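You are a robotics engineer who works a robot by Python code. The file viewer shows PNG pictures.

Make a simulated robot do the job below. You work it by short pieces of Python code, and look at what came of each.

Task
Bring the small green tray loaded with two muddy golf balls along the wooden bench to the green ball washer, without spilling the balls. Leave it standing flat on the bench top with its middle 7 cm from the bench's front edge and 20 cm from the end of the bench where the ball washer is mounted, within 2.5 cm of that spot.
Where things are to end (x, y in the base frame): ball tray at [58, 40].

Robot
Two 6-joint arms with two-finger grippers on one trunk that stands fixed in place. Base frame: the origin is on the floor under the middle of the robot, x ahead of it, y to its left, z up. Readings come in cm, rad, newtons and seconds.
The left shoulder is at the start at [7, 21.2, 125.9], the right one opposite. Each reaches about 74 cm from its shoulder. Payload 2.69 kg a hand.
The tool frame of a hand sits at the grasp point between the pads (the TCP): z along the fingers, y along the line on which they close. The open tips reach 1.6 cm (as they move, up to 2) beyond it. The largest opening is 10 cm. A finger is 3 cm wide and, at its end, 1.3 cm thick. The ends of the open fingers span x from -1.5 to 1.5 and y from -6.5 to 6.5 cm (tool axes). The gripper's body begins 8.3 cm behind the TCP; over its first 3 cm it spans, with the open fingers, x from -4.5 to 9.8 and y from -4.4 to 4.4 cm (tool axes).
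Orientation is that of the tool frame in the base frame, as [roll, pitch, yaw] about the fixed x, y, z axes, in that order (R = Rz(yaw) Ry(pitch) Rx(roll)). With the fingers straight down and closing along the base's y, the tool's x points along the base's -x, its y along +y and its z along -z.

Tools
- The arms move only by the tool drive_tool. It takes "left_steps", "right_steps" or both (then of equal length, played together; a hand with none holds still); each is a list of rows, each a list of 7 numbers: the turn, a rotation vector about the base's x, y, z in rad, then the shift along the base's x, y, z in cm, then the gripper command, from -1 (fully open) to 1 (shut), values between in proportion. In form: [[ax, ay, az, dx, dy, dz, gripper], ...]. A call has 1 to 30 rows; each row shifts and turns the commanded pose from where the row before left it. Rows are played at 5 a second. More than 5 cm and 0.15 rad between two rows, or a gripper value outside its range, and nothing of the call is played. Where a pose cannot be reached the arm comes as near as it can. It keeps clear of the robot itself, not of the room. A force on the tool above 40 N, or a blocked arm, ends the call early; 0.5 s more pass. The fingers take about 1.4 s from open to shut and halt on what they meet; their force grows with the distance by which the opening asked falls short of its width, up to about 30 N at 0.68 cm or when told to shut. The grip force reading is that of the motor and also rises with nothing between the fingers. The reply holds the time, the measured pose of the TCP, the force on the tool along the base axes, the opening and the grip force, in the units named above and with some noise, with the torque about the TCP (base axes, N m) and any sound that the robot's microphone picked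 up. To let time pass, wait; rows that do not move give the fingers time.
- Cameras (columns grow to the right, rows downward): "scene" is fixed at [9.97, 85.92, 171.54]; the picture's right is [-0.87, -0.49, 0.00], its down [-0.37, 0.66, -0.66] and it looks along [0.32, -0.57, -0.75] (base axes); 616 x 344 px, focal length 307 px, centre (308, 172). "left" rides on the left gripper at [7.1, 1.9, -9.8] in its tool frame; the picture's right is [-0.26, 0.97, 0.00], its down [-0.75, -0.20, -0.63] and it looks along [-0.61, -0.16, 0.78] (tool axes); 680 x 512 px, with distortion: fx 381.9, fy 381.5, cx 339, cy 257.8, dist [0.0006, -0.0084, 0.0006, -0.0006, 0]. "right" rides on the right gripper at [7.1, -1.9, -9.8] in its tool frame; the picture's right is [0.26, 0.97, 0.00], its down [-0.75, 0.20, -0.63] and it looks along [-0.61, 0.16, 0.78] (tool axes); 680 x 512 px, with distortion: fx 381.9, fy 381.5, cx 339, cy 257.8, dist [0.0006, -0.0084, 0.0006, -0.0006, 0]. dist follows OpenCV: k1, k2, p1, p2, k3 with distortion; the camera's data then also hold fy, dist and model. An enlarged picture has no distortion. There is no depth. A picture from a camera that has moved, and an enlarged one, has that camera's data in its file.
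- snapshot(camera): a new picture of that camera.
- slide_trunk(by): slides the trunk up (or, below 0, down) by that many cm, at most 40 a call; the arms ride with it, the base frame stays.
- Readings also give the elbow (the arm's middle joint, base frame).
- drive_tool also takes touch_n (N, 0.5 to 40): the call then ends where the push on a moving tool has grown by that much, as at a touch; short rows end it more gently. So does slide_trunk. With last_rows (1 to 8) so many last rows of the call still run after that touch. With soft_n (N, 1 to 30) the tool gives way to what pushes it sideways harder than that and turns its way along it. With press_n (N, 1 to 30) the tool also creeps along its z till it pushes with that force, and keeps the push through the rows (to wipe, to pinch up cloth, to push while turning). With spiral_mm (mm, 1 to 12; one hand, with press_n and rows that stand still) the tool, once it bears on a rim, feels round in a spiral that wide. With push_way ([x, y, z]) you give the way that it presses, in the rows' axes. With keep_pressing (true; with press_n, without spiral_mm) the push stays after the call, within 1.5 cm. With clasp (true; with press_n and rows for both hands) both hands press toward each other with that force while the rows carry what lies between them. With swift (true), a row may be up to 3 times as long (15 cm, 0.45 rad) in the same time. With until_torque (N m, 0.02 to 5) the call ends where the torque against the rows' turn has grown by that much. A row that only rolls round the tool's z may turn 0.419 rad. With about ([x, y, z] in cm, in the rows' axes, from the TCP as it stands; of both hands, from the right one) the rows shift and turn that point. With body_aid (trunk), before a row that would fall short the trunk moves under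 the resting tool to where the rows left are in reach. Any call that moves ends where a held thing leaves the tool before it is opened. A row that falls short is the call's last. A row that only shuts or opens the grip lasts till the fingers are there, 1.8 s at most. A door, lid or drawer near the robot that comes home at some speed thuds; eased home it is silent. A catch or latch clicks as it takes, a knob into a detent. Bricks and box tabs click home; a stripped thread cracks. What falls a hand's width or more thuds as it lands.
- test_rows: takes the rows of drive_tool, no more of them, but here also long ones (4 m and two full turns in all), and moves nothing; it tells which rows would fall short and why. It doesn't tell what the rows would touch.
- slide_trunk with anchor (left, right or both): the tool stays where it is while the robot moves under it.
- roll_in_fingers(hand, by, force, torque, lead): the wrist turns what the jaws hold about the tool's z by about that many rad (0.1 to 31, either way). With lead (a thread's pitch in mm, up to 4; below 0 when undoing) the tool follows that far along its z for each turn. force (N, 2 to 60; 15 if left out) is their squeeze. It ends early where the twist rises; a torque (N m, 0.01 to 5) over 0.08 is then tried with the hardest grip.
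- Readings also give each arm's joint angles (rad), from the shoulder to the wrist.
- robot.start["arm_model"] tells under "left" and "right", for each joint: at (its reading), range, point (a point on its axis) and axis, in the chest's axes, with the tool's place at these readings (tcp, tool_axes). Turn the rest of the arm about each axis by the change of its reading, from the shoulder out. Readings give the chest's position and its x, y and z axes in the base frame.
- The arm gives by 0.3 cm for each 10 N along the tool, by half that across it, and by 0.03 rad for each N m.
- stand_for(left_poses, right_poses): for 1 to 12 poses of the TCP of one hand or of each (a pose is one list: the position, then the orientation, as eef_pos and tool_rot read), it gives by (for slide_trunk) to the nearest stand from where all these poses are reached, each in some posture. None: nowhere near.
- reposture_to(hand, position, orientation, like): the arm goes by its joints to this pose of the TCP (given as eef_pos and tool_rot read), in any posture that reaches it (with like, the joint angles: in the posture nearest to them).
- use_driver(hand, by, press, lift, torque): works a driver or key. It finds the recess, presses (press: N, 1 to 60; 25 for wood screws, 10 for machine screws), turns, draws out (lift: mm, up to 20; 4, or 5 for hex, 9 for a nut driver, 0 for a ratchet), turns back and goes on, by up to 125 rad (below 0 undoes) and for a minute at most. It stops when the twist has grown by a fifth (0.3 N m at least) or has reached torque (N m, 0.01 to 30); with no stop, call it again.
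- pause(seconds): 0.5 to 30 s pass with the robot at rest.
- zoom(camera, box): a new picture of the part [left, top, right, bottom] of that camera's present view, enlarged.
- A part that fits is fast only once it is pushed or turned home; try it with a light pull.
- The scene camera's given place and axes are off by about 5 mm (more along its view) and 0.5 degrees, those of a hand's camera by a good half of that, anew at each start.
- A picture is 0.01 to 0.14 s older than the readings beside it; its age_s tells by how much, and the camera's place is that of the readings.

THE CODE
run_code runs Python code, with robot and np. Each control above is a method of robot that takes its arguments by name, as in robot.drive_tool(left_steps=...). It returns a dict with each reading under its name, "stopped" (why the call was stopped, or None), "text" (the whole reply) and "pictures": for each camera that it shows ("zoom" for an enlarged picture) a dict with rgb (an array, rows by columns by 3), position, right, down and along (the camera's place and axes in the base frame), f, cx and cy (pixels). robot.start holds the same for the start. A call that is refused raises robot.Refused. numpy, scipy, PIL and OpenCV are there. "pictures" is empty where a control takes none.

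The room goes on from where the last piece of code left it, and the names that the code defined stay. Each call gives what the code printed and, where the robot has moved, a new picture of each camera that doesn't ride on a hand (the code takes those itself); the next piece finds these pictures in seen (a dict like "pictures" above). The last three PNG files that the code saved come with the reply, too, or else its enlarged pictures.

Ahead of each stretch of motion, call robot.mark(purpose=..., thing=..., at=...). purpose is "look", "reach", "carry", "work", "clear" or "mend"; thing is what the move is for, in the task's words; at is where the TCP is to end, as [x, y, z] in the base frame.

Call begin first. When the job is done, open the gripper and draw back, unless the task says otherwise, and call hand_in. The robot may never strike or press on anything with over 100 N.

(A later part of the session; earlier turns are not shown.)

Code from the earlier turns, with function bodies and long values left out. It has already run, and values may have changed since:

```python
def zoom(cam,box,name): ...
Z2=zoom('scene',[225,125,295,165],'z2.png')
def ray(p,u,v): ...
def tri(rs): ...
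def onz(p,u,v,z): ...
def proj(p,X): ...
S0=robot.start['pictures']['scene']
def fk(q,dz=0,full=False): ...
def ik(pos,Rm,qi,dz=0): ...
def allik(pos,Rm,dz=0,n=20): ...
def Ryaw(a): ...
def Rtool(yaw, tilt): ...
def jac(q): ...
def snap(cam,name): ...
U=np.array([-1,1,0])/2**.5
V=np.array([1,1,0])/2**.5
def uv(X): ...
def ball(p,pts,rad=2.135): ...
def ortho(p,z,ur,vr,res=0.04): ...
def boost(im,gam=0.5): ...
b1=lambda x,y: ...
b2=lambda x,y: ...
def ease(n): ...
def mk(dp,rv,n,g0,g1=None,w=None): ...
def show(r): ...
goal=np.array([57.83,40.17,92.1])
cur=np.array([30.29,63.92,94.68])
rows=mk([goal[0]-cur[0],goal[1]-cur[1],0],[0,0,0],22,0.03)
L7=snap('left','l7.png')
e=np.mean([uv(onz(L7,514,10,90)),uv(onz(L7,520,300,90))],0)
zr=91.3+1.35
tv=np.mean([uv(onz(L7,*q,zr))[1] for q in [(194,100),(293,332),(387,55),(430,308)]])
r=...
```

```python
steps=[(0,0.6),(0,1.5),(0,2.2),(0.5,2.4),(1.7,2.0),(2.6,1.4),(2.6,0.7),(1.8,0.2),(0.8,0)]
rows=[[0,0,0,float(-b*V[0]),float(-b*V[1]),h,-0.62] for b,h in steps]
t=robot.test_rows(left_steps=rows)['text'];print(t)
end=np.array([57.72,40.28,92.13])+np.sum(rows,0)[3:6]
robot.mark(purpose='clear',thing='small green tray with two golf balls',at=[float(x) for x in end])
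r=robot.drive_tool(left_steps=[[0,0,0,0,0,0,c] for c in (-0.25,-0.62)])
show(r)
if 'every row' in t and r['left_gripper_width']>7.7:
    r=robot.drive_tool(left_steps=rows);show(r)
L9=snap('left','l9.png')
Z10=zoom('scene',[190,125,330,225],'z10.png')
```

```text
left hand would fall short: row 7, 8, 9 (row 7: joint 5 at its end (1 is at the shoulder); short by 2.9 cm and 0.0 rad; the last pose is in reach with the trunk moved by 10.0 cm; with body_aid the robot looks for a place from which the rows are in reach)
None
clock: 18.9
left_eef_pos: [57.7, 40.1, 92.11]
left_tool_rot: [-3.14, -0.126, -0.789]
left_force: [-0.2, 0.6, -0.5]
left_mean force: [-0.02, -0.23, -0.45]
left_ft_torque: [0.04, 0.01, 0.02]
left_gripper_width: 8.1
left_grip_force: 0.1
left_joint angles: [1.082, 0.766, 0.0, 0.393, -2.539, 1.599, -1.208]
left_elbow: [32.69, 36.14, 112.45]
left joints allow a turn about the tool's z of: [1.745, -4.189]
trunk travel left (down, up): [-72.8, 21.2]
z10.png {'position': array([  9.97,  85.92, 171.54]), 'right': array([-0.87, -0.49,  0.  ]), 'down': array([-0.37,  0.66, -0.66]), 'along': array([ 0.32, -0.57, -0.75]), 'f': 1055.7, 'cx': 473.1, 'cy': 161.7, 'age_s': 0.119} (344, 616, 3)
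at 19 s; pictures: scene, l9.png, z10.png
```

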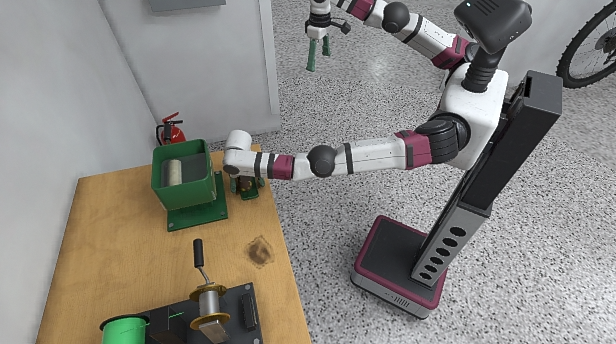

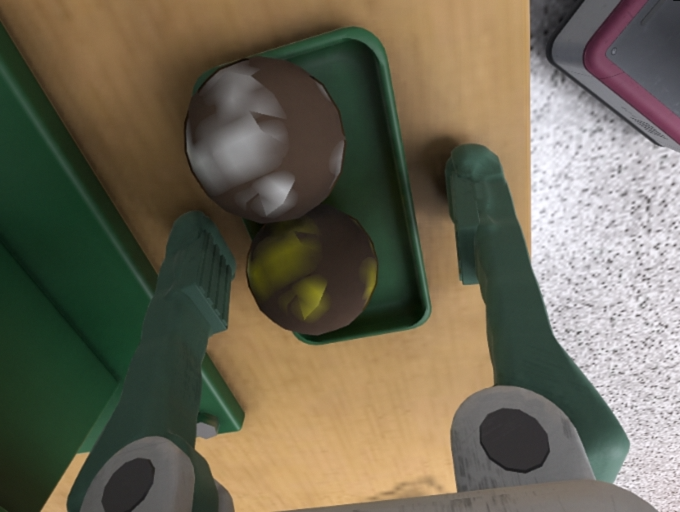

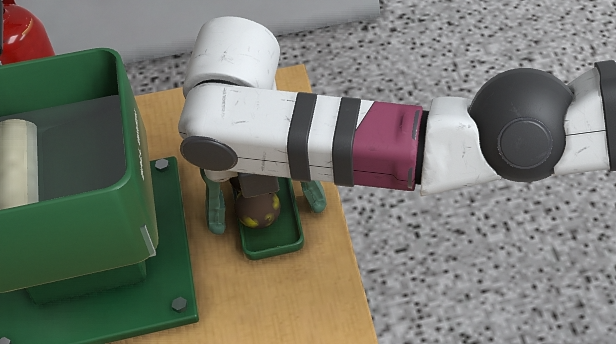

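```python
steps=[(0,0.6),(0,1.5),(0,2.2),(0.5,2.4),(1.7,2.2),(2.6,1.7),(2.6,1.0),(1.8,0.4),(0.8,0)]
B=np.array([-1.0,0,0])
rows=[[0,float(-0.03*b),0,float(b*B[0]),float(b*B[1]),h,-0.62 if i<3 else -1] for i,(b,h) in enumerate(steps)]
t=robot.test_rows(left_steps=rows)['text'];print(t)
if 'every row' in t:
    end=np.array([57.7,40.1,92.11])+np.sum(rows,0)[3:6]
    robot.mark(purpose='clear',thing='small green tray with two golf balls',at=[float(x) for x in end])
    r=robot.drive_tool(left_steps=rows);show(r)
    L10=snap('left','l10.png')
    Z11=zoom('scene',[190,125,330,225],'z11.png')
    R1=snap('right','r1.png')
```

```text
every row is in reach
None
clock: 21.1
left_eef_pos: [47.7, 40.3, 104.03]
left_tool_rot: [-2.915, -0.329, -0.837]
left_force: [-0.9, 0.5, -0.8]
left_ft_torque: [-0.01, 0.0, -0.03]
left_gripper_width: 10.01
left_grip_force: 0.0
left_joint angles: [0.579, 1.232, 0.0, 1.489, -1.854, 1.7, -0.686]
left_elbow: [19.97, 47.07, 111.78]
left joints allow a turn about the tool's z of: [2.269, -3.665]
trunk travel left (down, up): [-72.8, 21.2]
z11.png {'position': array([  9.97,  85.92, 171.54]), 'right': array([-0.87, -0.49,  0.  ]), 'down': array([-0.37,  0.66, -0.66]), 'along': array([ 0.32, -0.57, -0.75]), 'f': 1055.7, 'cx': 473.1, 'cy': 161.7, 'age_s': 0.118} (344, 616, 3)
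at 21 s; pictures: scene, l10.png, z11.png, r1.png
```

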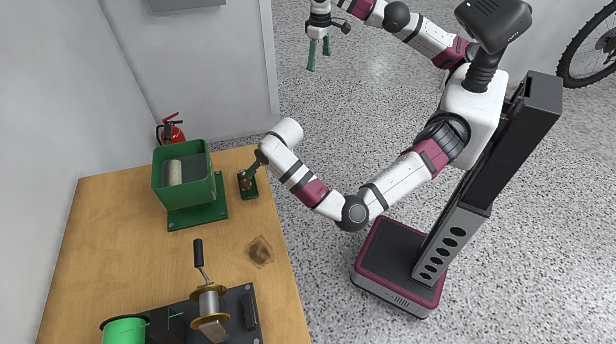

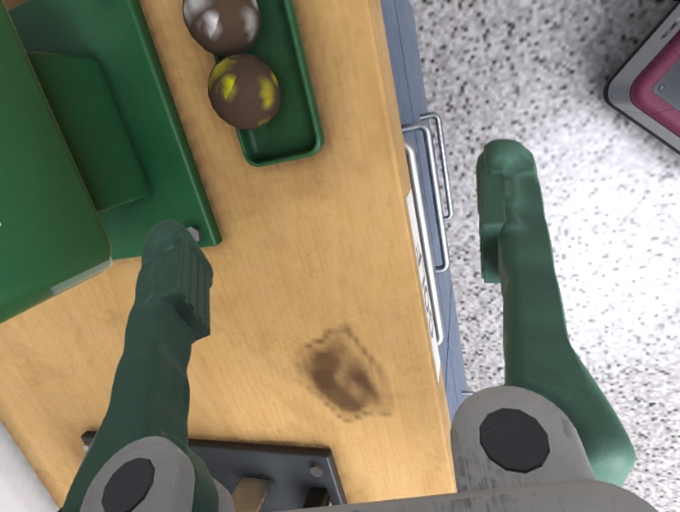

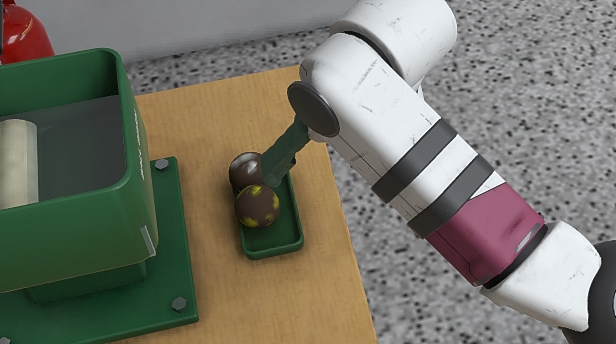

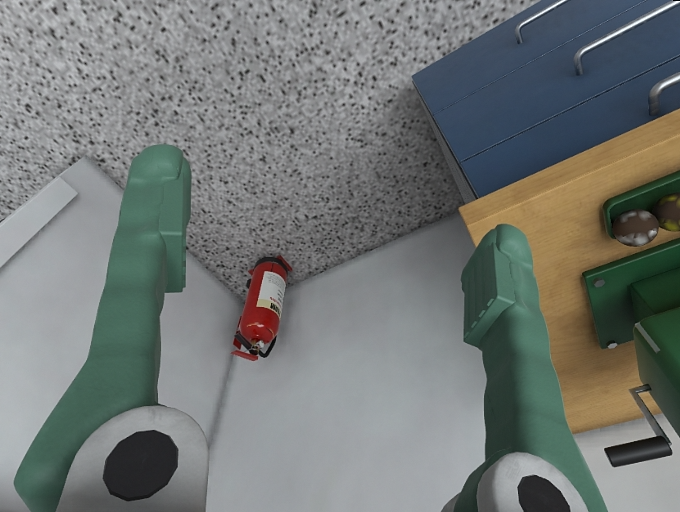

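```python
c=uv(onz(Z2,301,161,90.5))
ne=np.mean([uv(onz(Z11,*q,91.8)) for q in [(244,255),(304,241)]],0)
print('scene: from end',ne[0]-5.35-c[0],'from front',ne[1]-c[1])
ne=np.mean([uv(onz(L10,*q,91.3)) for q in [(248,167),(325,155)]],0);e=uv(onz(L10,392,130,90))
print('hand: middle',(ne[0]-5.35)*U+ne[1]*V,'from front',ne[1]-e[1])
print(uv(ball(L10,[(208,90),(281,92),(242,54),(247,129)])))
```

```text
scene: from end 19.917480794371492 from front 7.057327574791195
hand: middle [58.13 40.09  0.  ] from front 7.123190161419878
[-11.93  70.35  92.32]
at 21 s; pictures: none, as the robot has not moved
```

Request:
hand_in()

```text
Handed in.
```

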